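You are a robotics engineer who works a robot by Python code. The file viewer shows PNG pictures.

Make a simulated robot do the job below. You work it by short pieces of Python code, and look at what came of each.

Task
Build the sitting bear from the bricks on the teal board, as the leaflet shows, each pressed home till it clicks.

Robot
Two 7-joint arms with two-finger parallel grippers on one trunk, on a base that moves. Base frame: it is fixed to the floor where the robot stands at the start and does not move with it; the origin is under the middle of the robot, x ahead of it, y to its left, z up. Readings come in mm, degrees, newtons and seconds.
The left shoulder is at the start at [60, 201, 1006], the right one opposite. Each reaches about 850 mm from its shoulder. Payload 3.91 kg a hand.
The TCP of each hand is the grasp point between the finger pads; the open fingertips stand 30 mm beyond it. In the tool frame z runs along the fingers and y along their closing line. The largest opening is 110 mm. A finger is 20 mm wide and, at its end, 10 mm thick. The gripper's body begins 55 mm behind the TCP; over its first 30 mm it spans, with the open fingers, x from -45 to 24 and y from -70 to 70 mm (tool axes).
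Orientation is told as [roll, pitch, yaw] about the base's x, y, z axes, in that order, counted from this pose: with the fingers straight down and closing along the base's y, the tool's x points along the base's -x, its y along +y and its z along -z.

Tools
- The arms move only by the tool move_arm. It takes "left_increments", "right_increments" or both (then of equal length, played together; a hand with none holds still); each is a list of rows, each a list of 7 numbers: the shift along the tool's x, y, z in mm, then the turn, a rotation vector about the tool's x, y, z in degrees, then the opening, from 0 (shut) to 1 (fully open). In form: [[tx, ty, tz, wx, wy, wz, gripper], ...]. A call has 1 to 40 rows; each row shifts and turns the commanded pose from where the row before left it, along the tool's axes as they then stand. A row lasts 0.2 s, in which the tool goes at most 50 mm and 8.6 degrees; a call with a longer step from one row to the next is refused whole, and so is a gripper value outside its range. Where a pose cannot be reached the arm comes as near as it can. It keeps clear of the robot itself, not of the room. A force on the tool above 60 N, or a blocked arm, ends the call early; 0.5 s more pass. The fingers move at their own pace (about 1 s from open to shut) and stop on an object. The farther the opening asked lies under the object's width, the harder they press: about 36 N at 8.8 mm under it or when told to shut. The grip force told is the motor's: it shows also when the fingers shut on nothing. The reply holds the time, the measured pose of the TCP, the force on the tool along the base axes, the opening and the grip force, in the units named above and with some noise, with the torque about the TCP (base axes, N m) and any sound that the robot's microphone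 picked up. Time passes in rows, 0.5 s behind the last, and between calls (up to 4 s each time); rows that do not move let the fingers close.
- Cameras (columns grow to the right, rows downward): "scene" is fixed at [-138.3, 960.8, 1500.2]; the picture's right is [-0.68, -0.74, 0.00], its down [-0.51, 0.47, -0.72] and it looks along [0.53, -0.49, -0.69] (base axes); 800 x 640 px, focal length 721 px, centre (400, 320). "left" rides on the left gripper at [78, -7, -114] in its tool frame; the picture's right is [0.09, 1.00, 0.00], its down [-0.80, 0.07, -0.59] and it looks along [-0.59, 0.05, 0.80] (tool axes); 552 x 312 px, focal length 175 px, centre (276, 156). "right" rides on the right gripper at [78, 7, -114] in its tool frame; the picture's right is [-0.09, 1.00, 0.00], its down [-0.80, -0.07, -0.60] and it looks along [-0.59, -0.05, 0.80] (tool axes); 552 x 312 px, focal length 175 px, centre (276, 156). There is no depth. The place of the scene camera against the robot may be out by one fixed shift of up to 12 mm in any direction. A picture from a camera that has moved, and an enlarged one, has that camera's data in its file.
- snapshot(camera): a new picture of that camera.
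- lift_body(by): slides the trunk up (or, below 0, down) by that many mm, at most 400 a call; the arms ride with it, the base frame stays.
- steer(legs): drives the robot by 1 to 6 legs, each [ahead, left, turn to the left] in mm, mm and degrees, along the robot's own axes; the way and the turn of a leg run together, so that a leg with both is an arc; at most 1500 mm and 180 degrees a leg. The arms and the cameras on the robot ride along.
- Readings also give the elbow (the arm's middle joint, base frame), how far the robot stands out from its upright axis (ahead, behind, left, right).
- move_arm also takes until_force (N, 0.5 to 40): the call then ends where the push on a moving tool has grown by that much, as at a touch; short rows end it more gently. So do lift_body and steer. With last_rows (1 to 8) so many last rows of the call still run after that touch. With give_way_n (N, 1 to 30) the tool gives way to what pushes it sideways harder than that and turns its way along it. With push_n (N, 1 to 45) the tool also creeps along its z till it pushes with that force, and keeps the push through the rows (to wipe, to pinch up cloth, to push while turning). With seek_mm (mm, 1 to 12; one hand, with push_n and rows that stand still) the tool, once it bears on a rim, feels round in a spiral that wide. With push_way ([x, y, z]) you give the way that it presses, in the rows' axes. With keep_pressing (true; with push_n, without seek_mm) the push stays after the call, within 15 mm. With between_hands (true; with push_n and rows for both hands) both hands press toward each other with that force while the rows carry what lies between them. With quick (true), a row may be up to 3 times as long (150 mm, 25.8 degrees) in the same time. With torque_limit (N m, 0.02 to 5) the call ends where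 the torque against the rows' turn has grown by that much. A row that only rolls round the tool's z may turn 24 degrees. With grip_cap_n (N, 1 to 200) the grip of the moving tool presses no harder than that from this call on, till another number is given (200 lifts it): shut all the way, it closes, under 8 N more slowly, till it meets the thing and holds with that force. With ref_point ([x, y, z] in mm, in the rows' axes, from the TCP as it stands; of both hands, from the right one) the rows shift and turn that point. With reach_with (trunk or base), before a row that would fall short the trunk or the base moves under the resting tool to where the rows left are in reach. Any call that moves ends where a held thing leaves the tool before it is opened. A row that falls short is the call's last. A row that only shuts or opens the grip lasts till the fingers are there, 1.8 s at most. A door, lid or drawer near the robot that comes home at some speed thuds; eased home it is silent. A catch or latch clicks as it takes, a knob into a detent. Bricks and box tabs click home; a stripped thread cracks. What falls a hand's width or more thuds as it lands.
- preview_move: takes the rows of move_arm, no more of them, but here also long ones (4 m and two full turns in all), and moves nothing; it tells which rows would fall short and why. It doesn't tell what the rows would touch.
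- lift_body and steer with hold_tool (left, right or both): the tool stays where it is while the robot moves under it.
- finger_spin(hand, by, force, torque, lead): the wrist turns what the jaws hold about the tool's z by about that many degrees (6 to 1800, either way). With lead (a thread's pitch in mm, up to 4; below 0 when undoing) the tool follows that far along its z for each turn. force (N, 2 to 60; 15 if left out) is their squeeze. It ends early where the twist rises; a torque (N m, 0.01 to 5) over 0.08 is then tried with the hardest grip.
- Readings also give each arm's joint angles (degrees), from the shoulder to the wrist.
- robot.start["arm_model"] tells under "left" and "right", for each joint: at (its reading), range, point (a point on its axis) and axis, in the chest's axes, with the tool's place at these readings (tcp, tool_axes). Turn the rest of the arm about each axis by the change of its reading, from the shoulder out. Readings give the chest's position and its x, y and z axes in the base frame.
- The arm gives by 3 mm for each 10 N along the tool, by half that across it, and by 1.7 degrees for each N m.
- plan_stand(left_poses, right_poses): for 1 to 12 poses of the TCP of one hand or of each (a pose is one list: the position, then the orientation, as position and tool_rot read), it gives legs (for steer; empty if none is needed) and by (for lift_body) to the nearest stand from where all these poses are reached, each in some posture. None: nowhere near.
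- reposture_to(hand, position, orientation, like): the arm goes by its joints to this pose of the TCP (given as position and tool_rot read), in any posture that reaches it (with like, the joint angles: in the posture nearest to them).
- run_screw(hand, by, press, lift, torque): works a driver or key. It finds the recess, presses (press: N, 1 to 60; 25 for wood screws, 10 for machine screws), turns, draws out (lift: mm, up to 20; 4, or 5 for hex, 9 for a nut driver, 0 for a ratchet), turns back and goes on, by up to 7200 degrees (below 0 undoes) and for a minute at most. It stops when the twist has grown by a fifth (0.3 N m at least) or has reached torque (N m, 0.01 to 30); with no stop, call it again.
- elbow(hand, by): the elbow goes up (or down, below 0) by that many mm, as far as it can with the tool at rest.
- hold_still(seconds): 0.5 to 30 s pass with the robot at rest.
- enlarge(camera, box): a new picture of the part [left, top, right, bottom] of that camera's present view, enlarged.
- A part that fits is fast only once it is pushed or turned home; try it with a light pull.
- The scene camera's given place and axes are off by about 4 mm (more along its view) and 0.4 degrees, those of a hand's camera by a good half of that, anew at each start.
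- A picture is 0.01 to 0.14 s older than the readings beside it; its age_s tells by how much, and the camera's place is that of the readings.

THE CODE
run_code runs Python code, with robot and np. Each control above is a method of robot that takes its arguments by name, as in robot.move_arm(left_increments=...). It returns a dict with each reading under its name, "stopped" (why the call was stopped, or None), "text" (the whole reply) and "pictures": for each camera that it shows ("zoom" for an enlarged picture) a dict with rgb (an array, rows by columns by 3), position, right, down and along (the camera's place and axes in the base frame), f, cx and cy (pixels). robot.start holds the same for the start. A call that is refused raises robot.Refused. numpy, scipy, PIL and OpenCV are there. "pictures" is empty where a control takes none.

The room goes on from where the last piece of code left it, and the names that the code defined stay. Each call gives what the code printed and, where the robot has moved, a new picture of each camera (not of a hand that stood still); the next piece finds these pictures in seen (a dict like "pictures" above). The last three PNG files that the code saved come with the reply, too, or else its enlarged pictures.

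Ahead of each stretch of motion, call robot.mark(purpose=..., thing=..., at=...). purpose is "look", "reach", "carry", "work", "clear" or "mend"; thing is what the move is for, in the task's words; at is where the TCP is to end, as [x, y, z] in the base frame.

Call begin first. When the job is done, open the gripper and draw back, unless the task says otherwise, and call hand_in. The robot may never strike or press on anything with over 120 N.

Request:
begin()

```text
The code runs in /workdir/runs/start0.
time_s: 0.0
left_position: [328.1, 341.7, 1053.5]
left_tool_rot: [0.1, 0.1, 0.0]
left_wrist_force: [-0.6, -1.0, -0.1]
left_wrist_torque: [-0.03, -0.02, 0.01]
left_width: 110.3
left_gripper_force: 0.1
left_joint angles: [11.1, -6.4, 1.6, 105.4, -20.0, 78.3, -5.9]
left_elbow: [21.3, 308.7, 1324.5]
right_position: [307.2, 33.5, 1057.5]
right_tool_rot: [0.0, 0.1, 0.0]
right_wrist_force: [0.0, 0.3, 1.0]
right_wrist_torque: [0.01, 0.01, 0.0]
right_width: 109.9
right_gripper_force: 0.1
right_joint angles: [-61.6, 21.8, -13.0, 98.1, -8.5, 76.0, 52.0]
right_elbow: [119.7, -208.4, 1337.7]
trunk travel left (down, up): [-450.0, 140.0]
robot x, y, heading: [-2.0, 1.1, -0.0]
stands out: [373.0, 287.0, 412.0, 295.0]
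chest position: [-0.1, 1.6, 1004.7]
chest axes: [[1.0, 0.0, -0.0009], [0.0, 1.0, -0.0008], [0.0009, 0.0008, 1.0]]
at 0 s; pictures: scene, right, left
```

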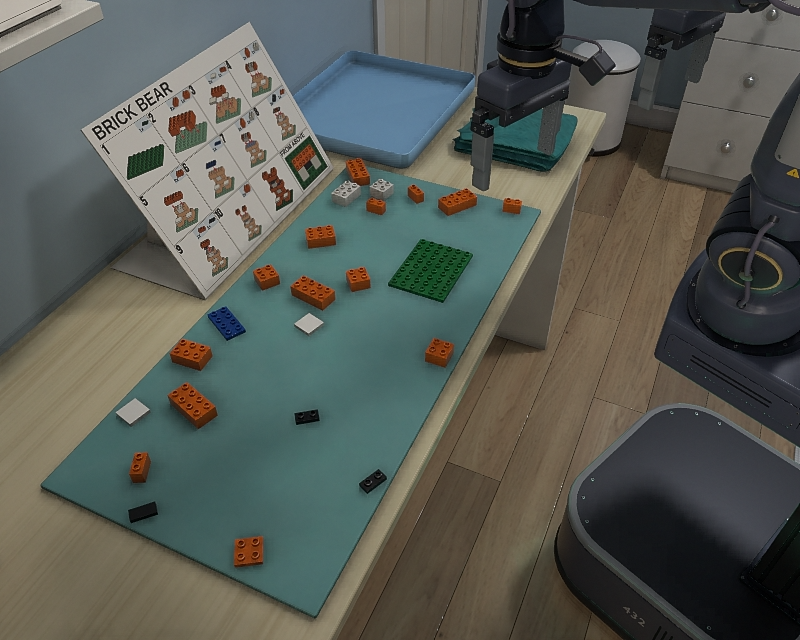

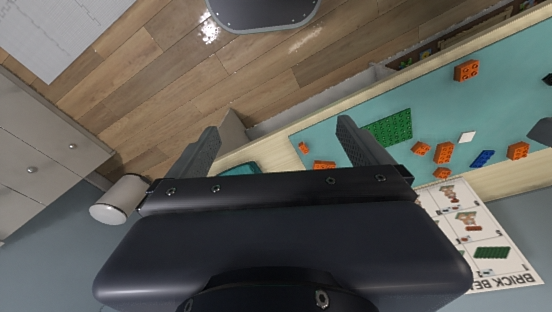

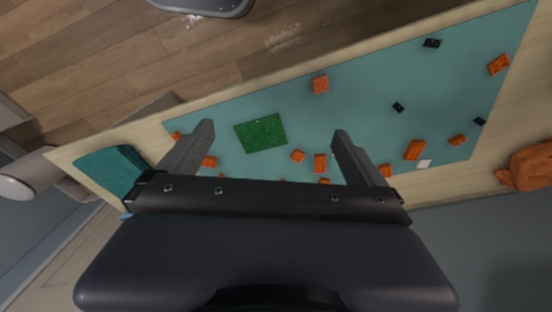

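```python
from PIL import Image
import cv2, json
print(robot.start.keys())
for k,v in robot.start.items():
    if k not in('pictures','text'): print(k,v)
for k,p in robot.start['pictures'].items():
    print(k,{a:b for a,b in p.items() if a!='rgb'})
r=robot.enlarge(camera='scene',box=[70,10,350,310])
print(r['pictures']['zoom']['rgb'].shape, {a:b for a,b in r['pictures']['zoom'].items() if a!='rgb'})
```

```text
dict_keys(['stopped', 'text', 'time_s', 'left_position', 'left_tool_rot', 'left_wrist_force', 'left_wrist_torque', 'left_width', 'left_gripper_force', 'left_joint angles', 'left_elbow', 'right_position', 'right_tool_rot', 'right_wrist_force', 'right_wrist_torque', 'right_width', 'right_gripper_force', 'right_joint angles', 'right_elbow', 'trunk travel left (down, up)', 'robot x, y, heading', 'stands out', 'chest position', 'chest axes', 'pictures', 'arm_model'])
stopped None
time_s 0.0
left_position [328.1, 341.7, 1053.5]
left_tool_rot [0.1, 0.1, 0.0]
left_wrist_force [-0.6, -1.0, -0.1]
left_wrist_torque [-0.03, -0.02, 0.01]
left_width 110.3
left_gripper_force 0.1
left_joint angles [11.1, -6.4, 1.6, 105.4, -20.0, 78.3, -5.9]
left_elbow [21.3, 308.7, 1324.5]
right_position [307.2, 33.5, 1057.5]
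right_tool_rot [0.0, 0.1, 0.0]
right_wrist_force [0.0, 0.3, 1.0]
right_wrist_torque [0.01, 0.01, 0.0]
right_width 109.9
right_gripper_force 0.1
right_joint angles [-61.6, 21.8, -13.0, 98.1, -8.5, 76.0, 52.0]
right_elbow [119.7, -208.4, 1337.7]
trunk travel left (down, up) [-450.0, 140.0]
robot x, y, heading [-2.0, 1.1, -0.0]
stands out [373.0, 287.0, 412.0, 295.0]
chest position [-0.1, 1.6, 1004.7]
chest axes [[1.0, 0.0, -0.0009], [0.0, 1.0, -0.0008], [0.0009, 0.0008, 1.0]]
arm_model {'left': {'at': [11.06, -6.39, 1.56, 105.41, -20.03, 78.26, -5.86], 'range': [[-129.0, 129.0], [-84.0, 118.0], [-147.0, 147.0], [2.0, 152.0], [-164.0, 164.0], [-115.0, 115.0], [-172.0, 172.0]], 'point': [[59.2, 145.5, -150.8], [59.0, 200.6, 0.4], [47.9, 233.0, 95.9], [21.8, 308.7, 318.5], [119.1, 318.7, 298.3], [325.8, 340.0, 255.3], [325.9, 340.0, 185.3]], 'axis': [[-0.0009, 0.3421, 0.9397], [-0.1915, 0.9222, -0.336], [0.1101, -0.32, -0.941], [-0.165, 0.9278, -0.3348], [-0.9742, -0.1002, 0.2025], [-0.1021, 0.9948, 0.0007], [-0.0009, -0.0008, 1.0]], 'slides': [False, False, False, False, False, False, False], 'tcp': [326.0, 340.1, 50.3], 'tool_axes': [[-1.0, 0.0, -0.0009], [0.0, 1.0, 0.0008], [0.0009, 0.0008, -1.0]]}, 'right': {'at': [-61.6, 21.78, -13.02, 98.14, -8.49, 76.01, 52.01], 'range': [[-129.0, 129.0], [-84.0, 118.0], [-147.0, 147.0], [2.0, 152.0], [-164.0, 164.0], [-115.0, 115.0], [-172.0, 172.0]], 'point': [[59.2, -146.9, -151.0], [59.0, -202.2, 0.1], [76.8, -203.5, 99.9], [118.4, -206.5, 332.8], [178.0, -130.1, 308.8], [304.8, 32.2, 257.8], [304.8, 32.3, 187.8]], 'axis': [[0.0009, 0.3437, -0.9391], [-0.8799, 0.4466, 0.1626], [0.1755, -0.0126, 0.9844], [-0.7577, 0.6367, 0.1432], [0.5974, 0.765, -0.2406], [-0.7882, 0.6155, 0.0], [0.0008, 0.001, -1.0]], 'slides': [False, False, False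, False, False, False, False], 'tcp': [304.9, 32.4, 52.8], 'tool_axes': [[-1.0, -0.0002, -0.0008], [-0.0002, 1.0, 0.001], [0.0008, 0.001, -1.0]]}}
scene {'position': array([-138.3,  960.8, 1500.2]), 'right': array([-0.6778, -0.7353,  0.    ]), 'down': array([-0.5074,  0.4677, -0.7237]), 'along': array([ 0.5321, -0.4905, -0.6901]), 'f': 720.6, 'cx': 400.0, 'cy': 320.0, 'age_s': 0.048}
right {'position': array([ 229.6,   40.7, 1174.3]), 'right': array([8.760e-02, 9.961e-01, 8.000e-04]), 'down': array([ 0.8021, -0.071 ,  0.5931]), 'along': array([ 0.5908, -0.0513, -0.8051]), 'f': 174.6, 'cx': 276.0, 'cy': 156.0, 'age_s': 0.049}
left {'position': array([ 252.7,  333.9, 1169.2]), 'right': array([-8.820e-02,  9.961e-01, -5.000e-04]), 'down': array([0.8016, 0.0713, 0.5936]), 'along': array([ 0.5914,  0.0519, -0.8047]), 'f': 174.6, 'cx': 276.0, 'cy': 156.0, 'age_s': 0.036}
(640, 800, 3) {'position': array([-138.3,  960.8, 1500.2]), 'right': array([-0.6778, -0.7353,  0.    ]), 'down': array([-0.5074,  0.4677, -0.7237]), 'along': array([ 0.5321, -0.4905, -0.6901]), 'f': 1537.3, 'cx': 805.3, 'cy': 661.3, 'age_s': 0.048}
at 0 s; pictures: 002_zoom.png
```

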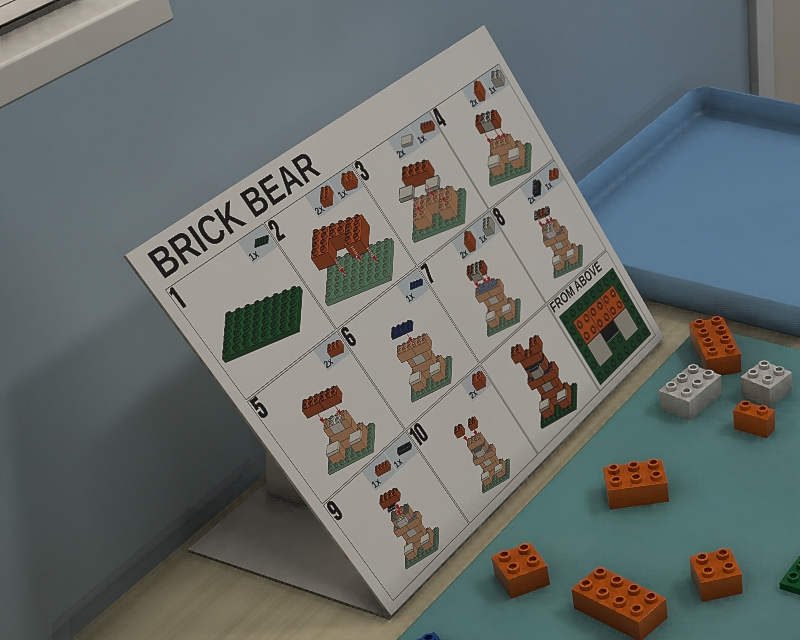

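```python
def mosaic(cam, box, Z=6, W=800,H=640):
    l,t,r_,b=box
    w,h=W/Z,H/Z
    out=np.zeros((int((b-t)*Z),int((r_-l)*Z),3),np.uint8)
    base=seen_base[cam]
    y=t
    while y<b:
        x=l
        while x<r_:
            x0=min(x,W-w);y0=min(y,H-h)
            z=robot.enlarge(camera=cam,box=[x0,y0,x0+w,y0+h])['pictures']['zoom']
            s=z['f']/base['f']
            # u_zoom = s*(u-cx0)+cx ; u_out = Z*(u-l)
            k=Z/s
            M=np.array([[k,0,Z*(base['cx']-l)-k*z['cx']+0.5*k-0.5],[0,k,Z*(base['cy']-t)-k*z['cy']+0.5*k-0.5]])
            im=cv2.warpAffine(z['rgb'],M,(out.shape[1],out.shape[0]),flags=cv2.INTER_CUBIC)
            m=cv2.warpAffine(np.ones(z['rgb'].shape[:2],np.uint8),M,(out.shape[1],out.shape[0]),flags=cv2.INTER_NEAREST)
            m=cv2.erode(m,np.ones((5,5),np.uint8),borderValue=1)
            out[m>0]=im[m>0]
            x+=w-3
        y+=h-3
    return out
seen_base={k:dict(v) for k,v in robot.start['pictures'].items()}
import time
t0=time.time()
leaf=mosaic('scene',[75,15,340,305])
print(time.time()-t0, leaf.shape)
Image.fromarray(leaf).save('leaf.png')
```

```text
12.306942462921143 (1740, 1590, 3)
at 0 s; pictures: leaf.png
```

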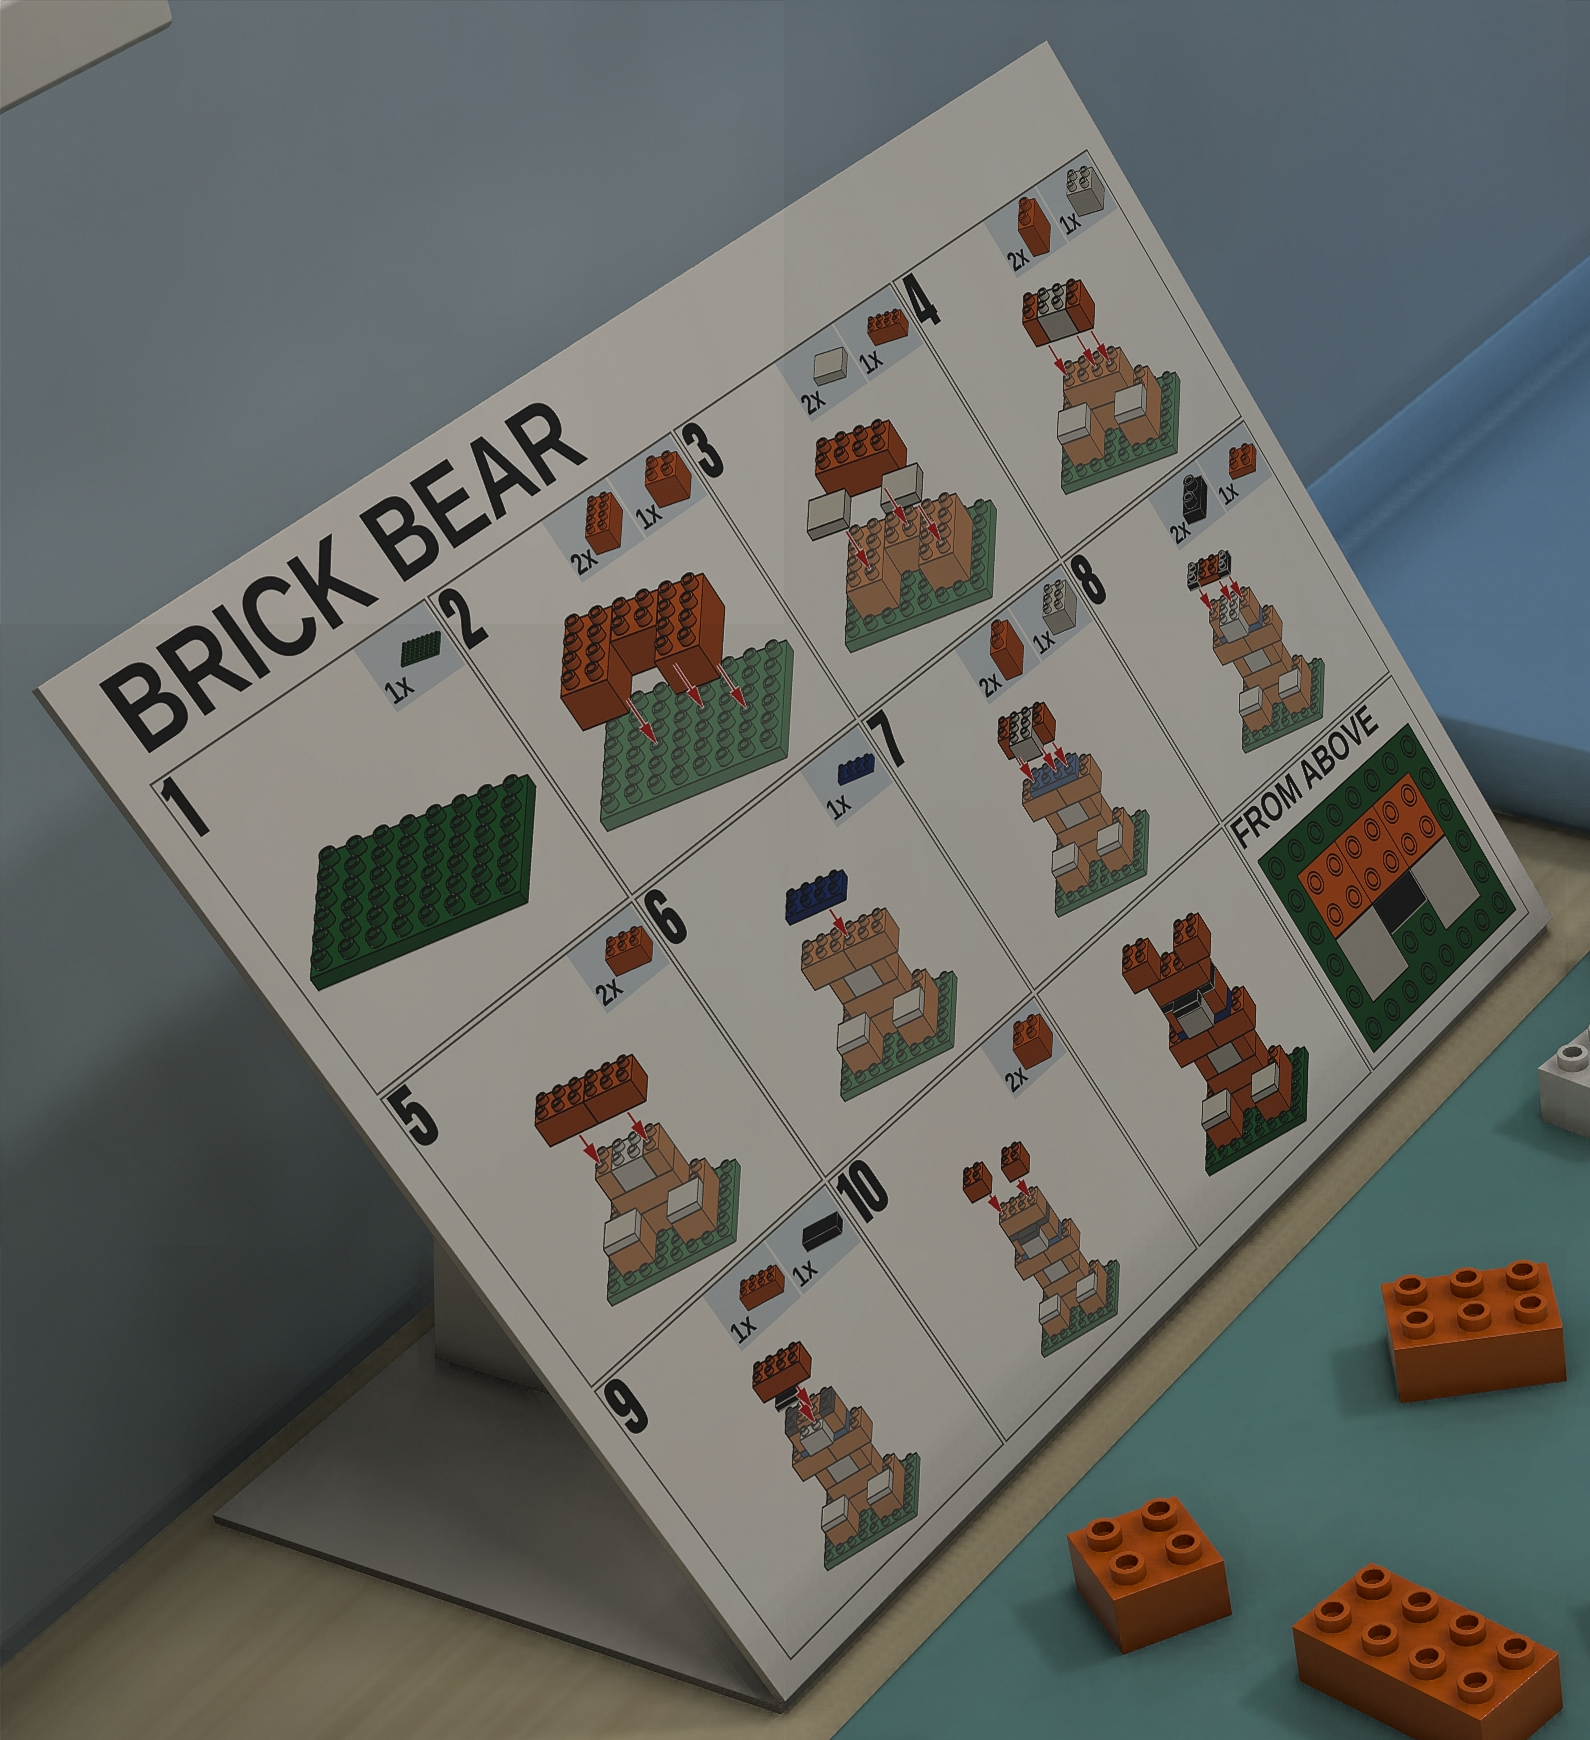

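```python
src=np.float32([[40,686],[1047,41],[1548,925],[785,1700]])
Wd,Hd=3200,2400
Hm=cv2.getPerspectiveTransform(src,np.float32([[0,0],[Wd,0],[Wd,Hd],[0,Hd]]))
rect=cv2.warpPerspective(leaf,Hm,(Wd,Hd),flags=cv2.INTER_CUBIC)
rect=np.clip((rect/255.)**0.8*1.5*255,0,255).astype(np.uint8)
Image.fromarray(rect[280:1020,:1650]).save('a.png')
Image.fromarray(rect[280:1020,1550:]).save('b.png')
Image.fromarray(cv2.resize(rect,(1600,1200),interpolation=cv2.INTER_AREA)).save('c.png')
```

```text
at 0 s; pictures: a.png, b.png, c.png
```

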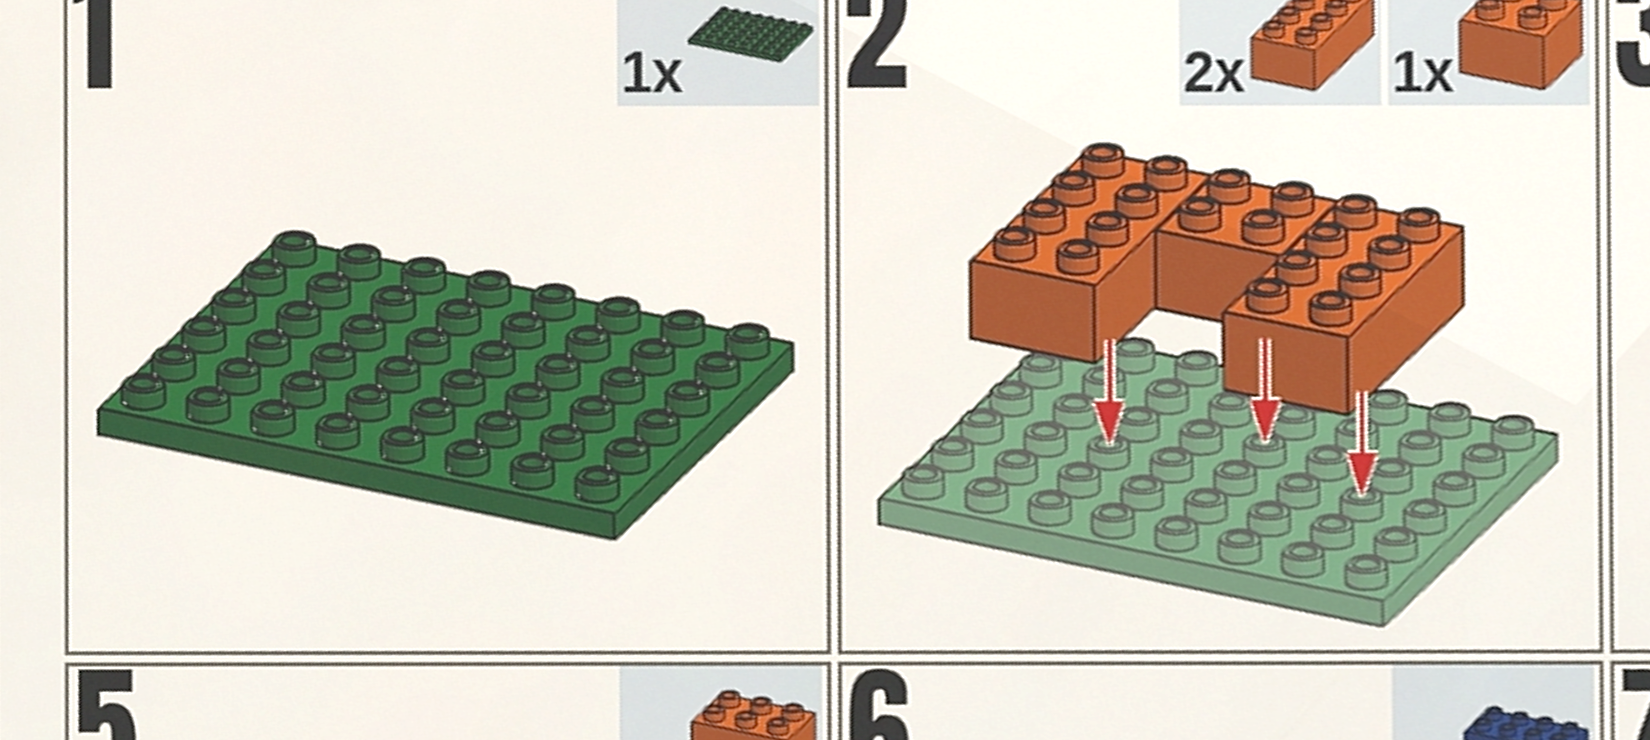

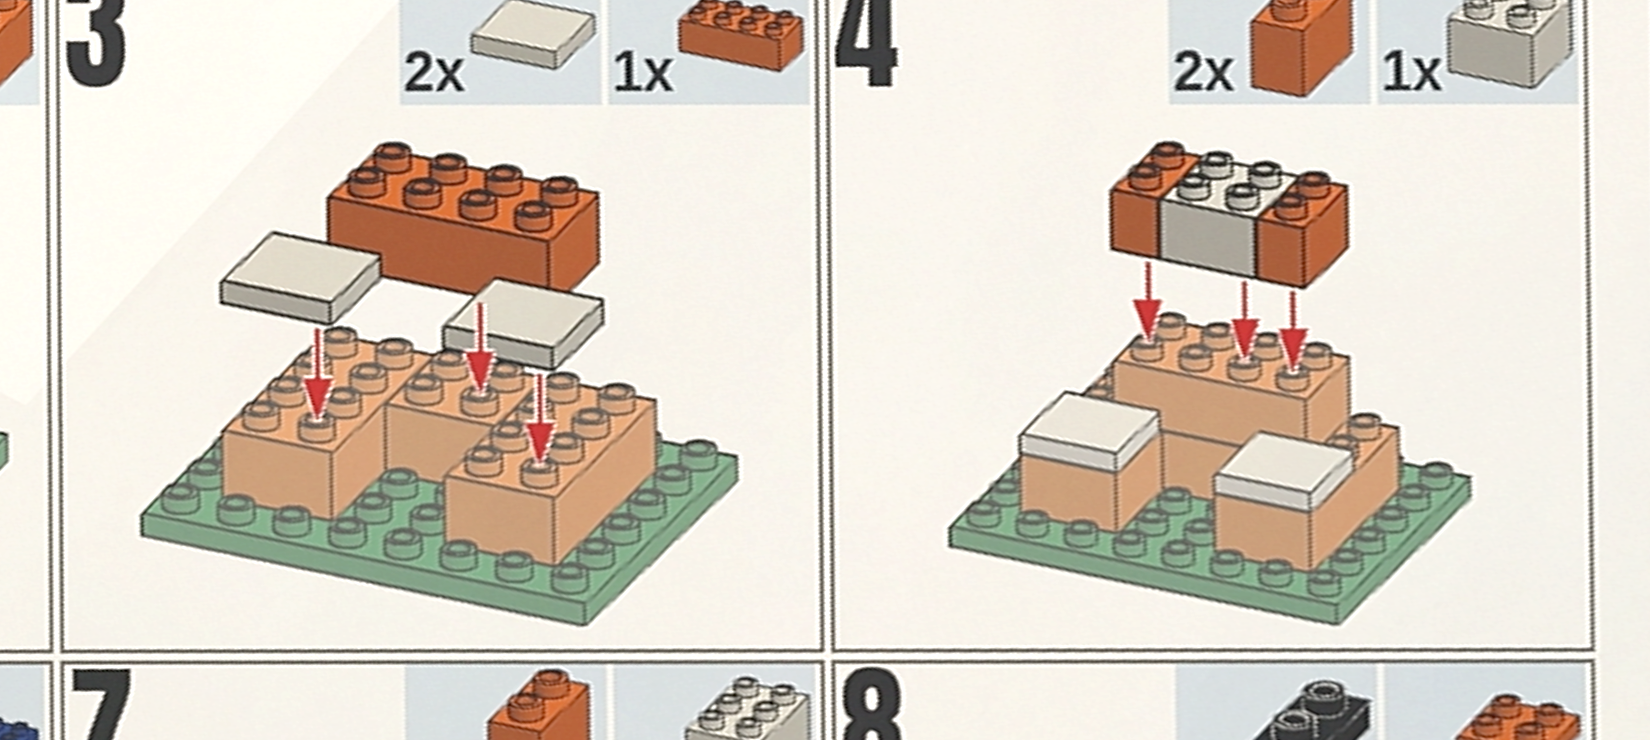

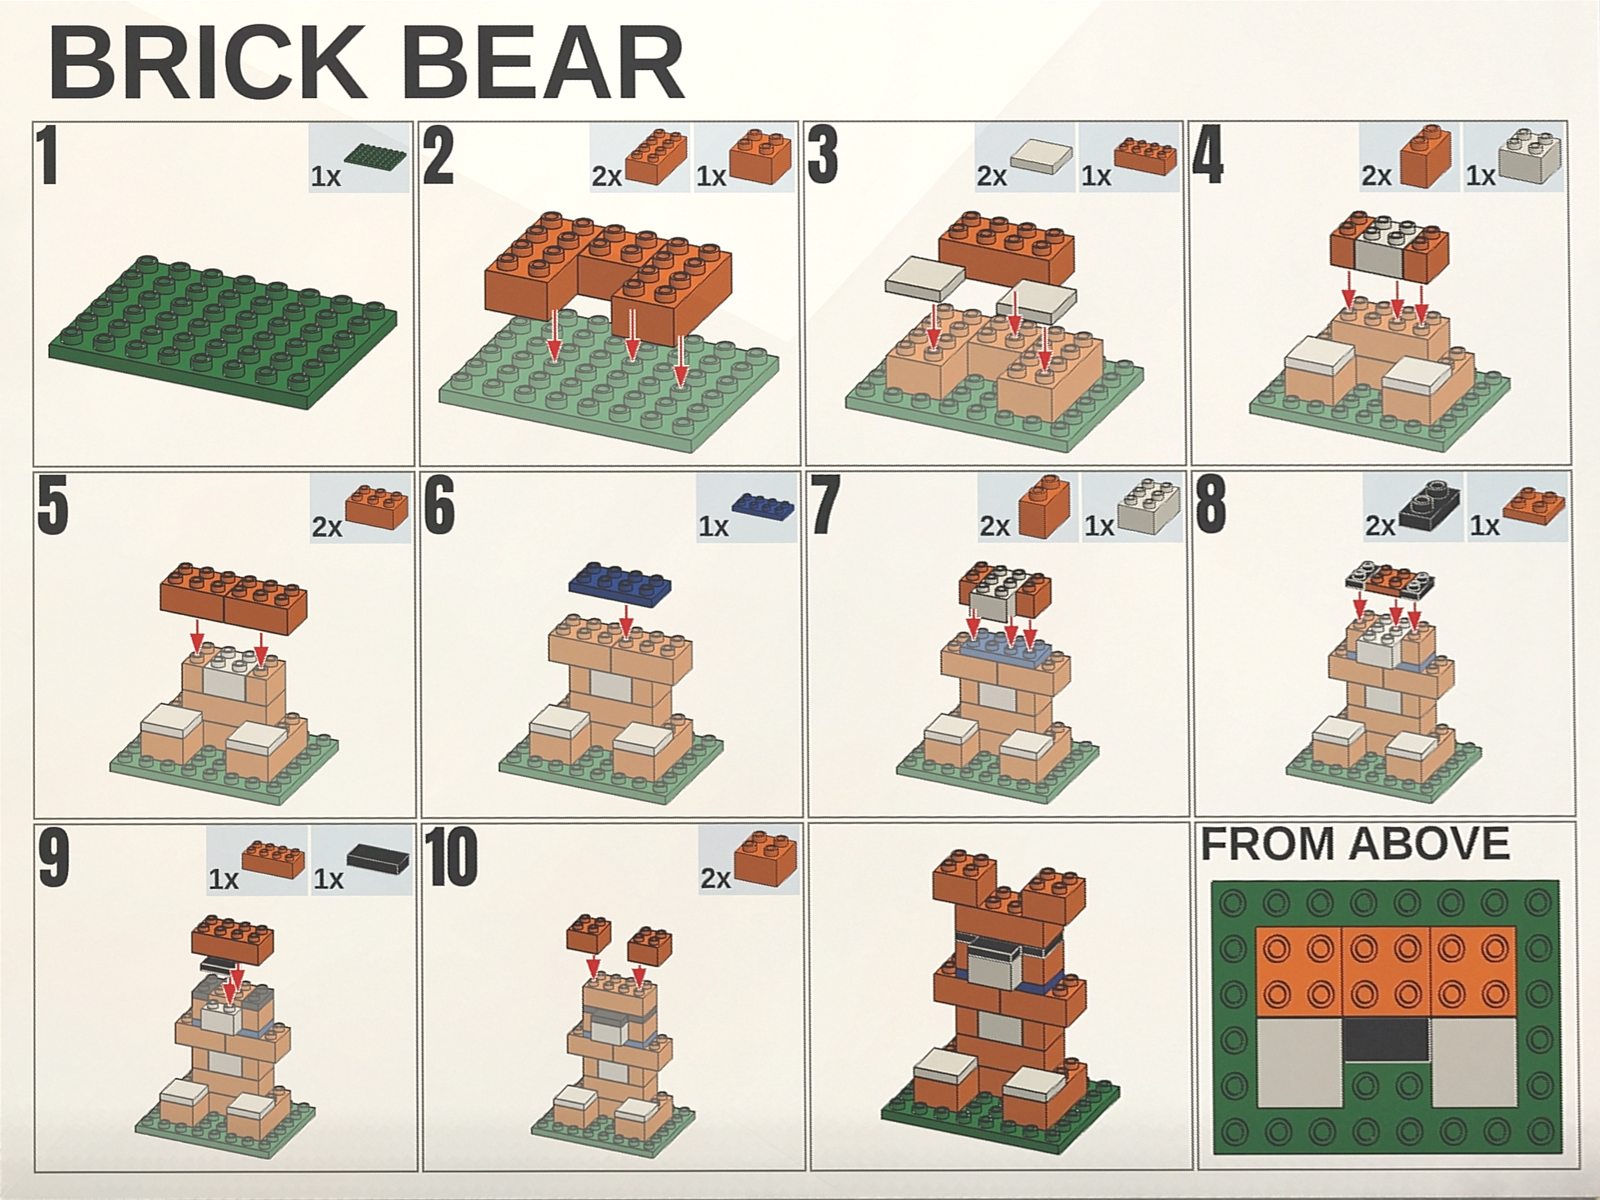

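```python
Image.fromarray(rect[940:1640,60:1610]).save('a.png')
Image.fromarray(cv2.resize(rect[940:1640,1700:3150],None,fx=1.3,fy=1.3,interpolation=cv2.INTER_CUBIC)).save('b.png')
Image.fromarray(rect[1640:2350,200:2350]).save('c.png')
```

```text
at 0 s; pictures: a.png, b.png
```

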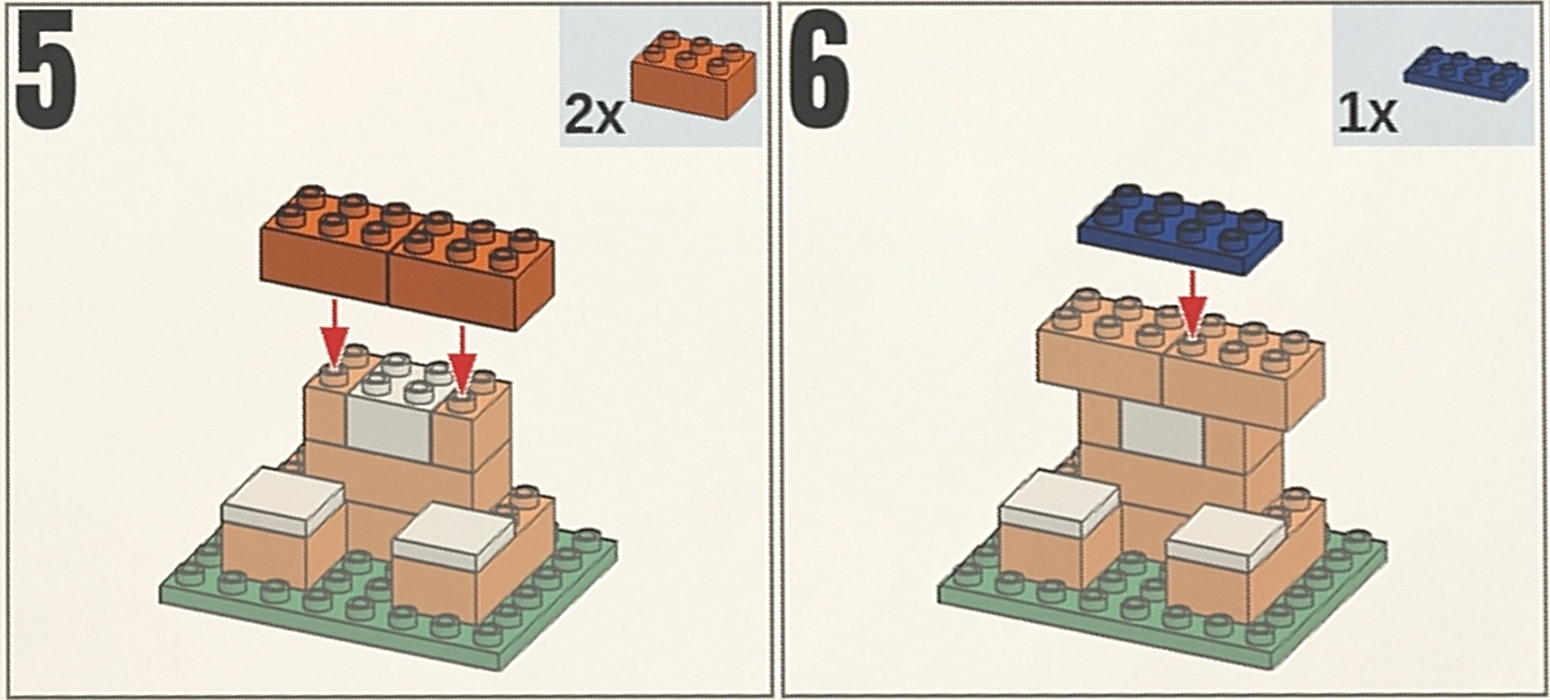

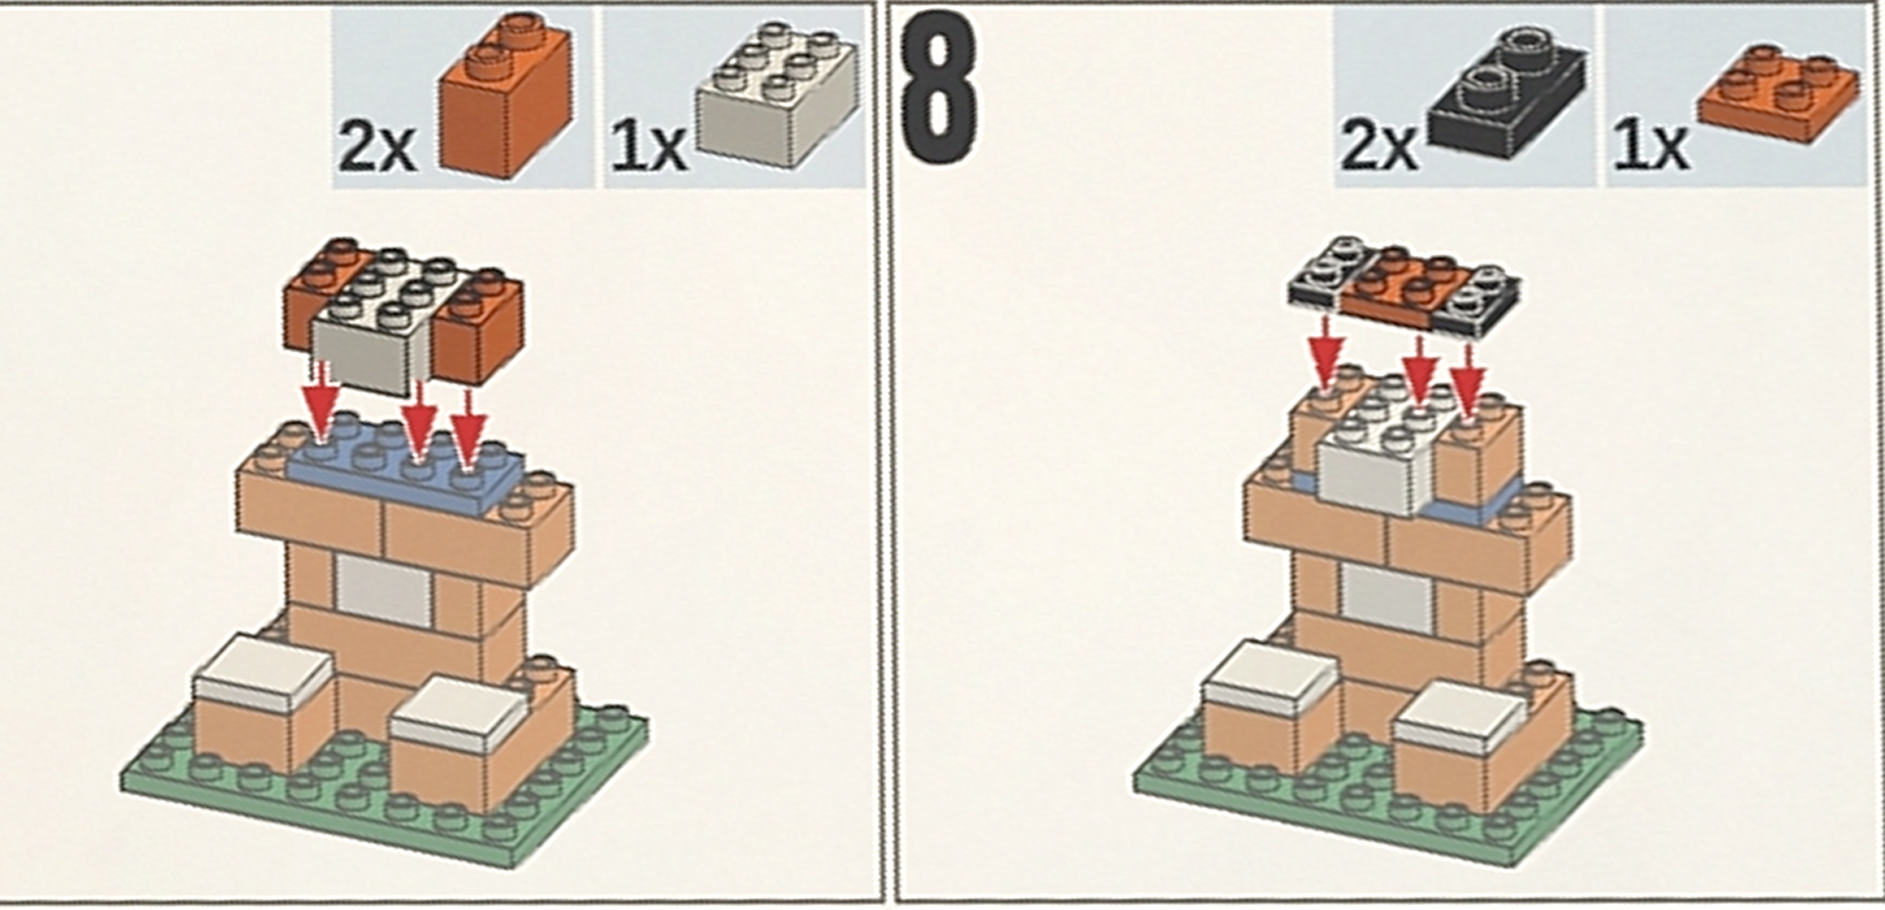

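```python
t0=time.time()
BB=[30,145,550,625]
board=mosaic('scene',BB)
print(time.time()-t0, board.shape)
np.save('board.npy',board)
Image.fromarray(cv2.resize(board,None,fx=.5,fy=.5,interpolation=cv2.INTER_AREA)).save('a.png')
```

```text
29.472169637680054 (2880, 3120, 3)
at 0 s; pictures: a.png
```

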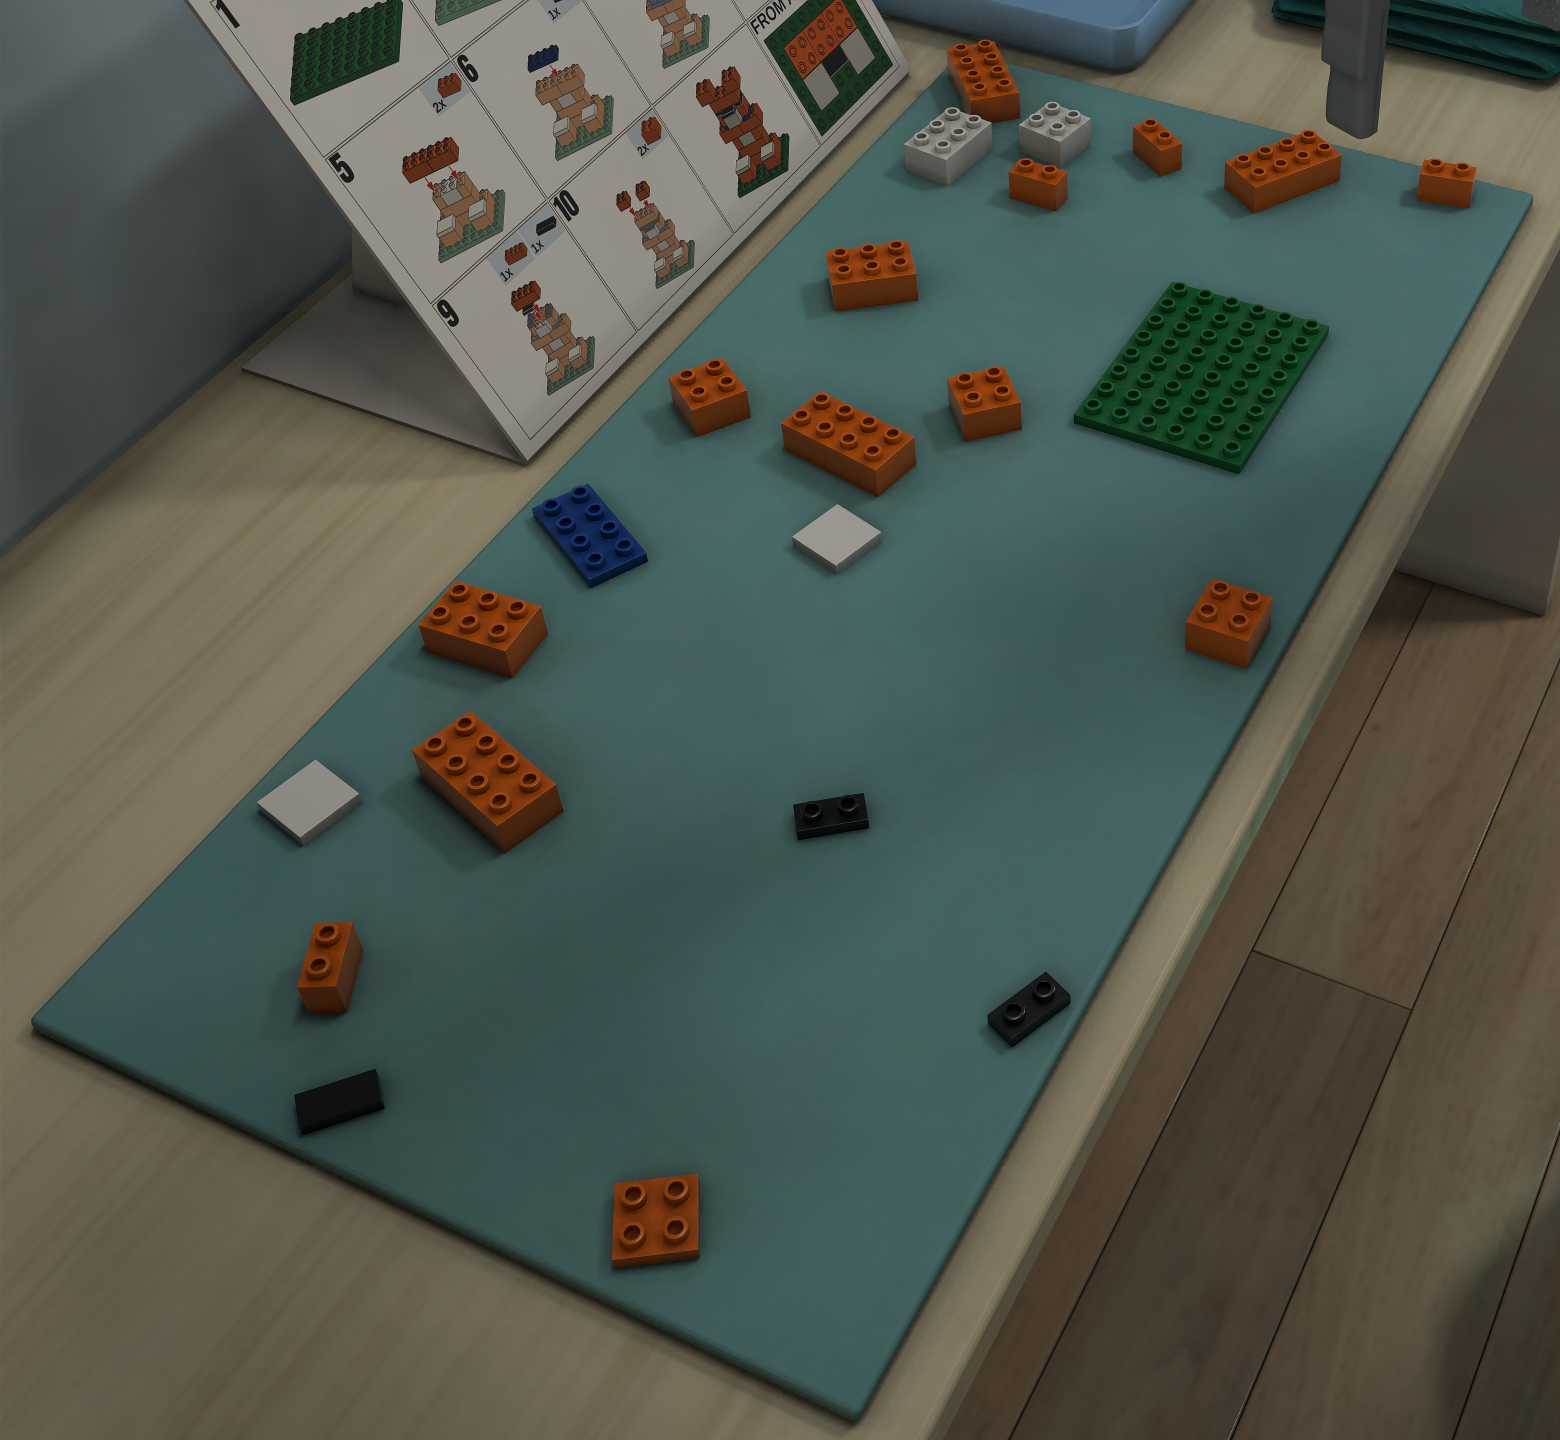

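View /workdir/runs/start0/c.png

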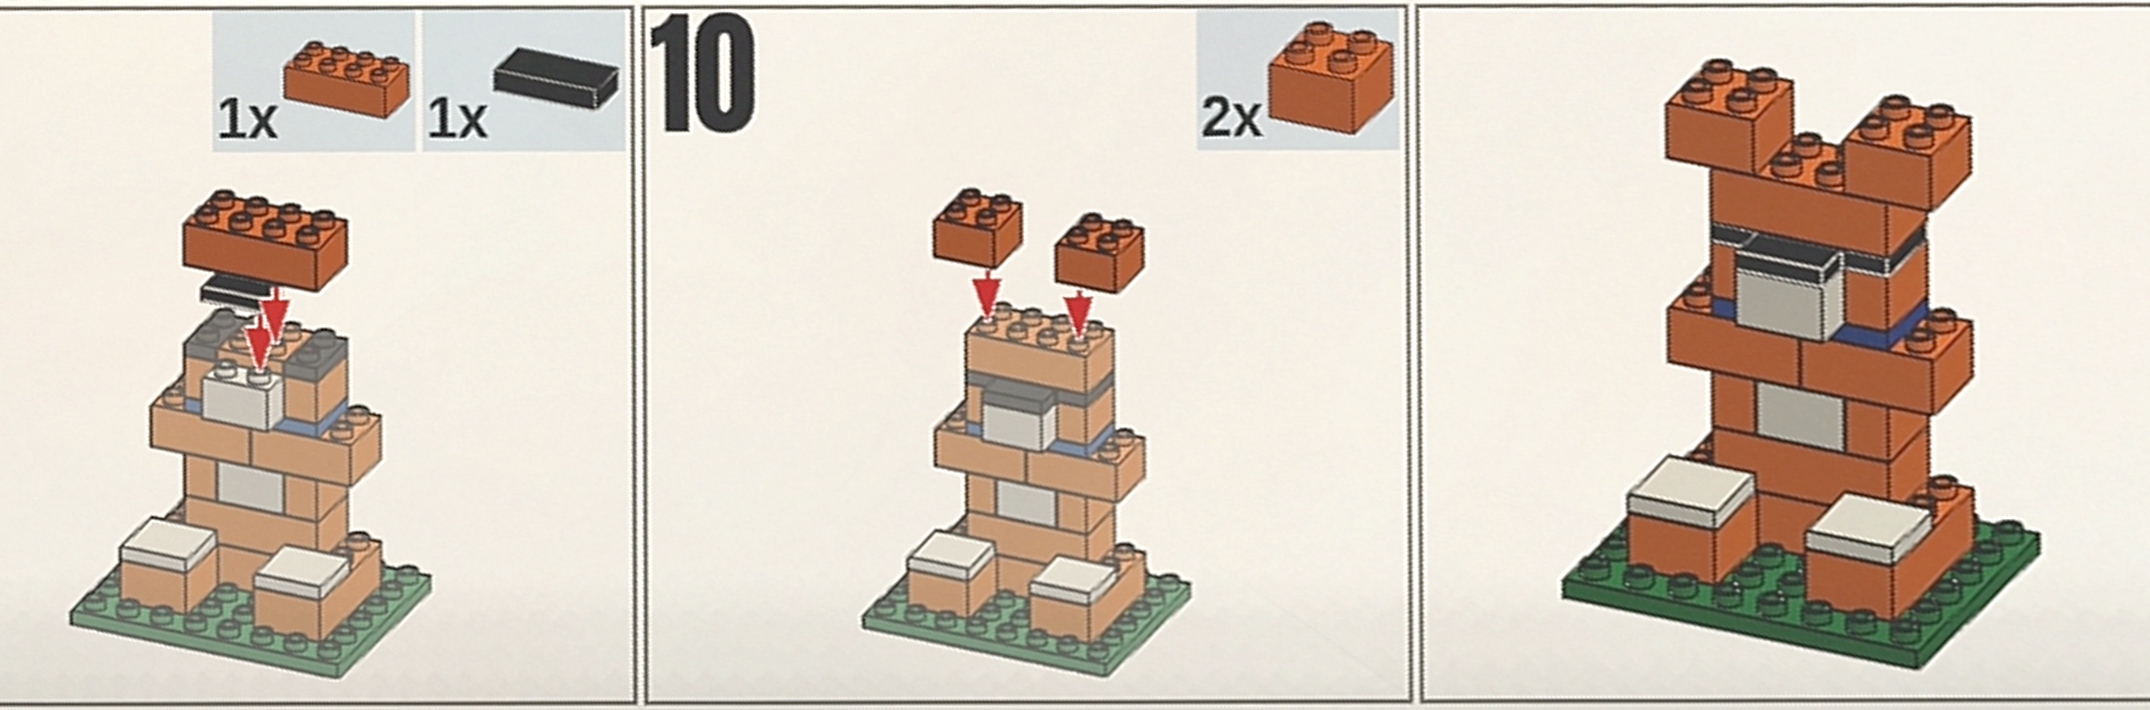

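```python
z1=robot.enlarge(camera='left',box=[200,70,360,190])['pictures']['zoom']
z2=robot.enlarge(camera='right',box=[340,80,500,190])['pictures']['zoom']
for z in (z1,z2): print(z['rgb'].shape,{a:b for a,b in z.items() if a!='rgb'})
```

```text
(312, 552, 3) {'position': array([ 252.7,  333.9, 1169.2]), 'right': array([-8.820e-02,  9.961e-01, -5.000e-04]), 'down': array([0.8016, 0.0713, 0.5936]), 'along': array([ 0.5914,  0.0519, -0.8047]), 'f': 454.0, 'cx': 265.6, 'cy': 223.6, 'age_s': 0.036}
(312, 552, 3) {'position': array([ 229.6,   40.7, 1174.3]), 'right': array([8.760e-02, 9.961e-01, 8.000e-04]), 'down': array([ 0.8021, -0.071 ,  0.5931]), 'along': array([ 0.5908, -0.0513, -0.8051]), 'f': 495.3, 'cx': -132.4, 'cy': 215.6, 'age_s': 0.049}
at 0 s; pictures: 032_zoom.png, 033_zoom.png
```

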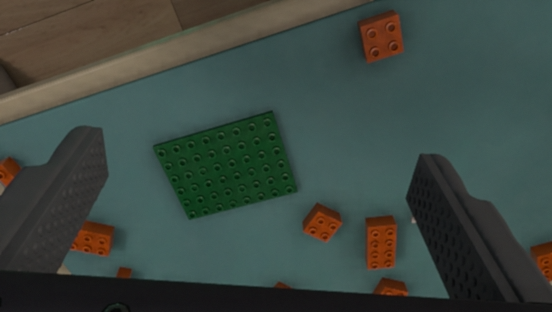

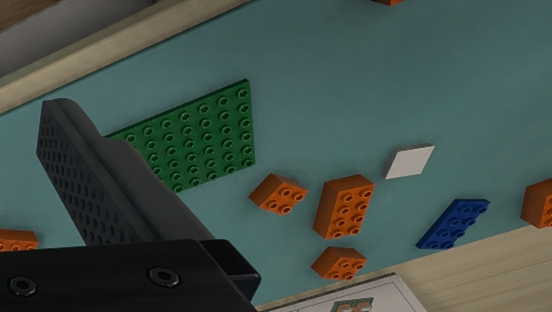

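```python
zl=robot.enlarge(camera='left',box=[215,107,307,159])['pictures']['zoom']
zr=robot.enlarge(camera='right',box=[350,102,442,154])['pictures']['zoom']
def save(im,name,s=1,gain=1.0):
    im=np.clip(im.astype(float)*gain,0,255).astype(np.uint8)
    if s!=1: im=cv2.resize(im,None,fx=s,fy=s,interpolation=cv2.INTER_CUBIC if s>1 else cv2.INTER_AREA)
    Image.fromarray(im).save(name)
save(zl['rgb'],'a.png',2,1.6); save(zr['rgb'],'b.png',2,1.4)
save(board[520:980,2100:2700],'c.png',2,1.6)
```

```text
at 0 s; pictures: a.png, b.png, c.png
```

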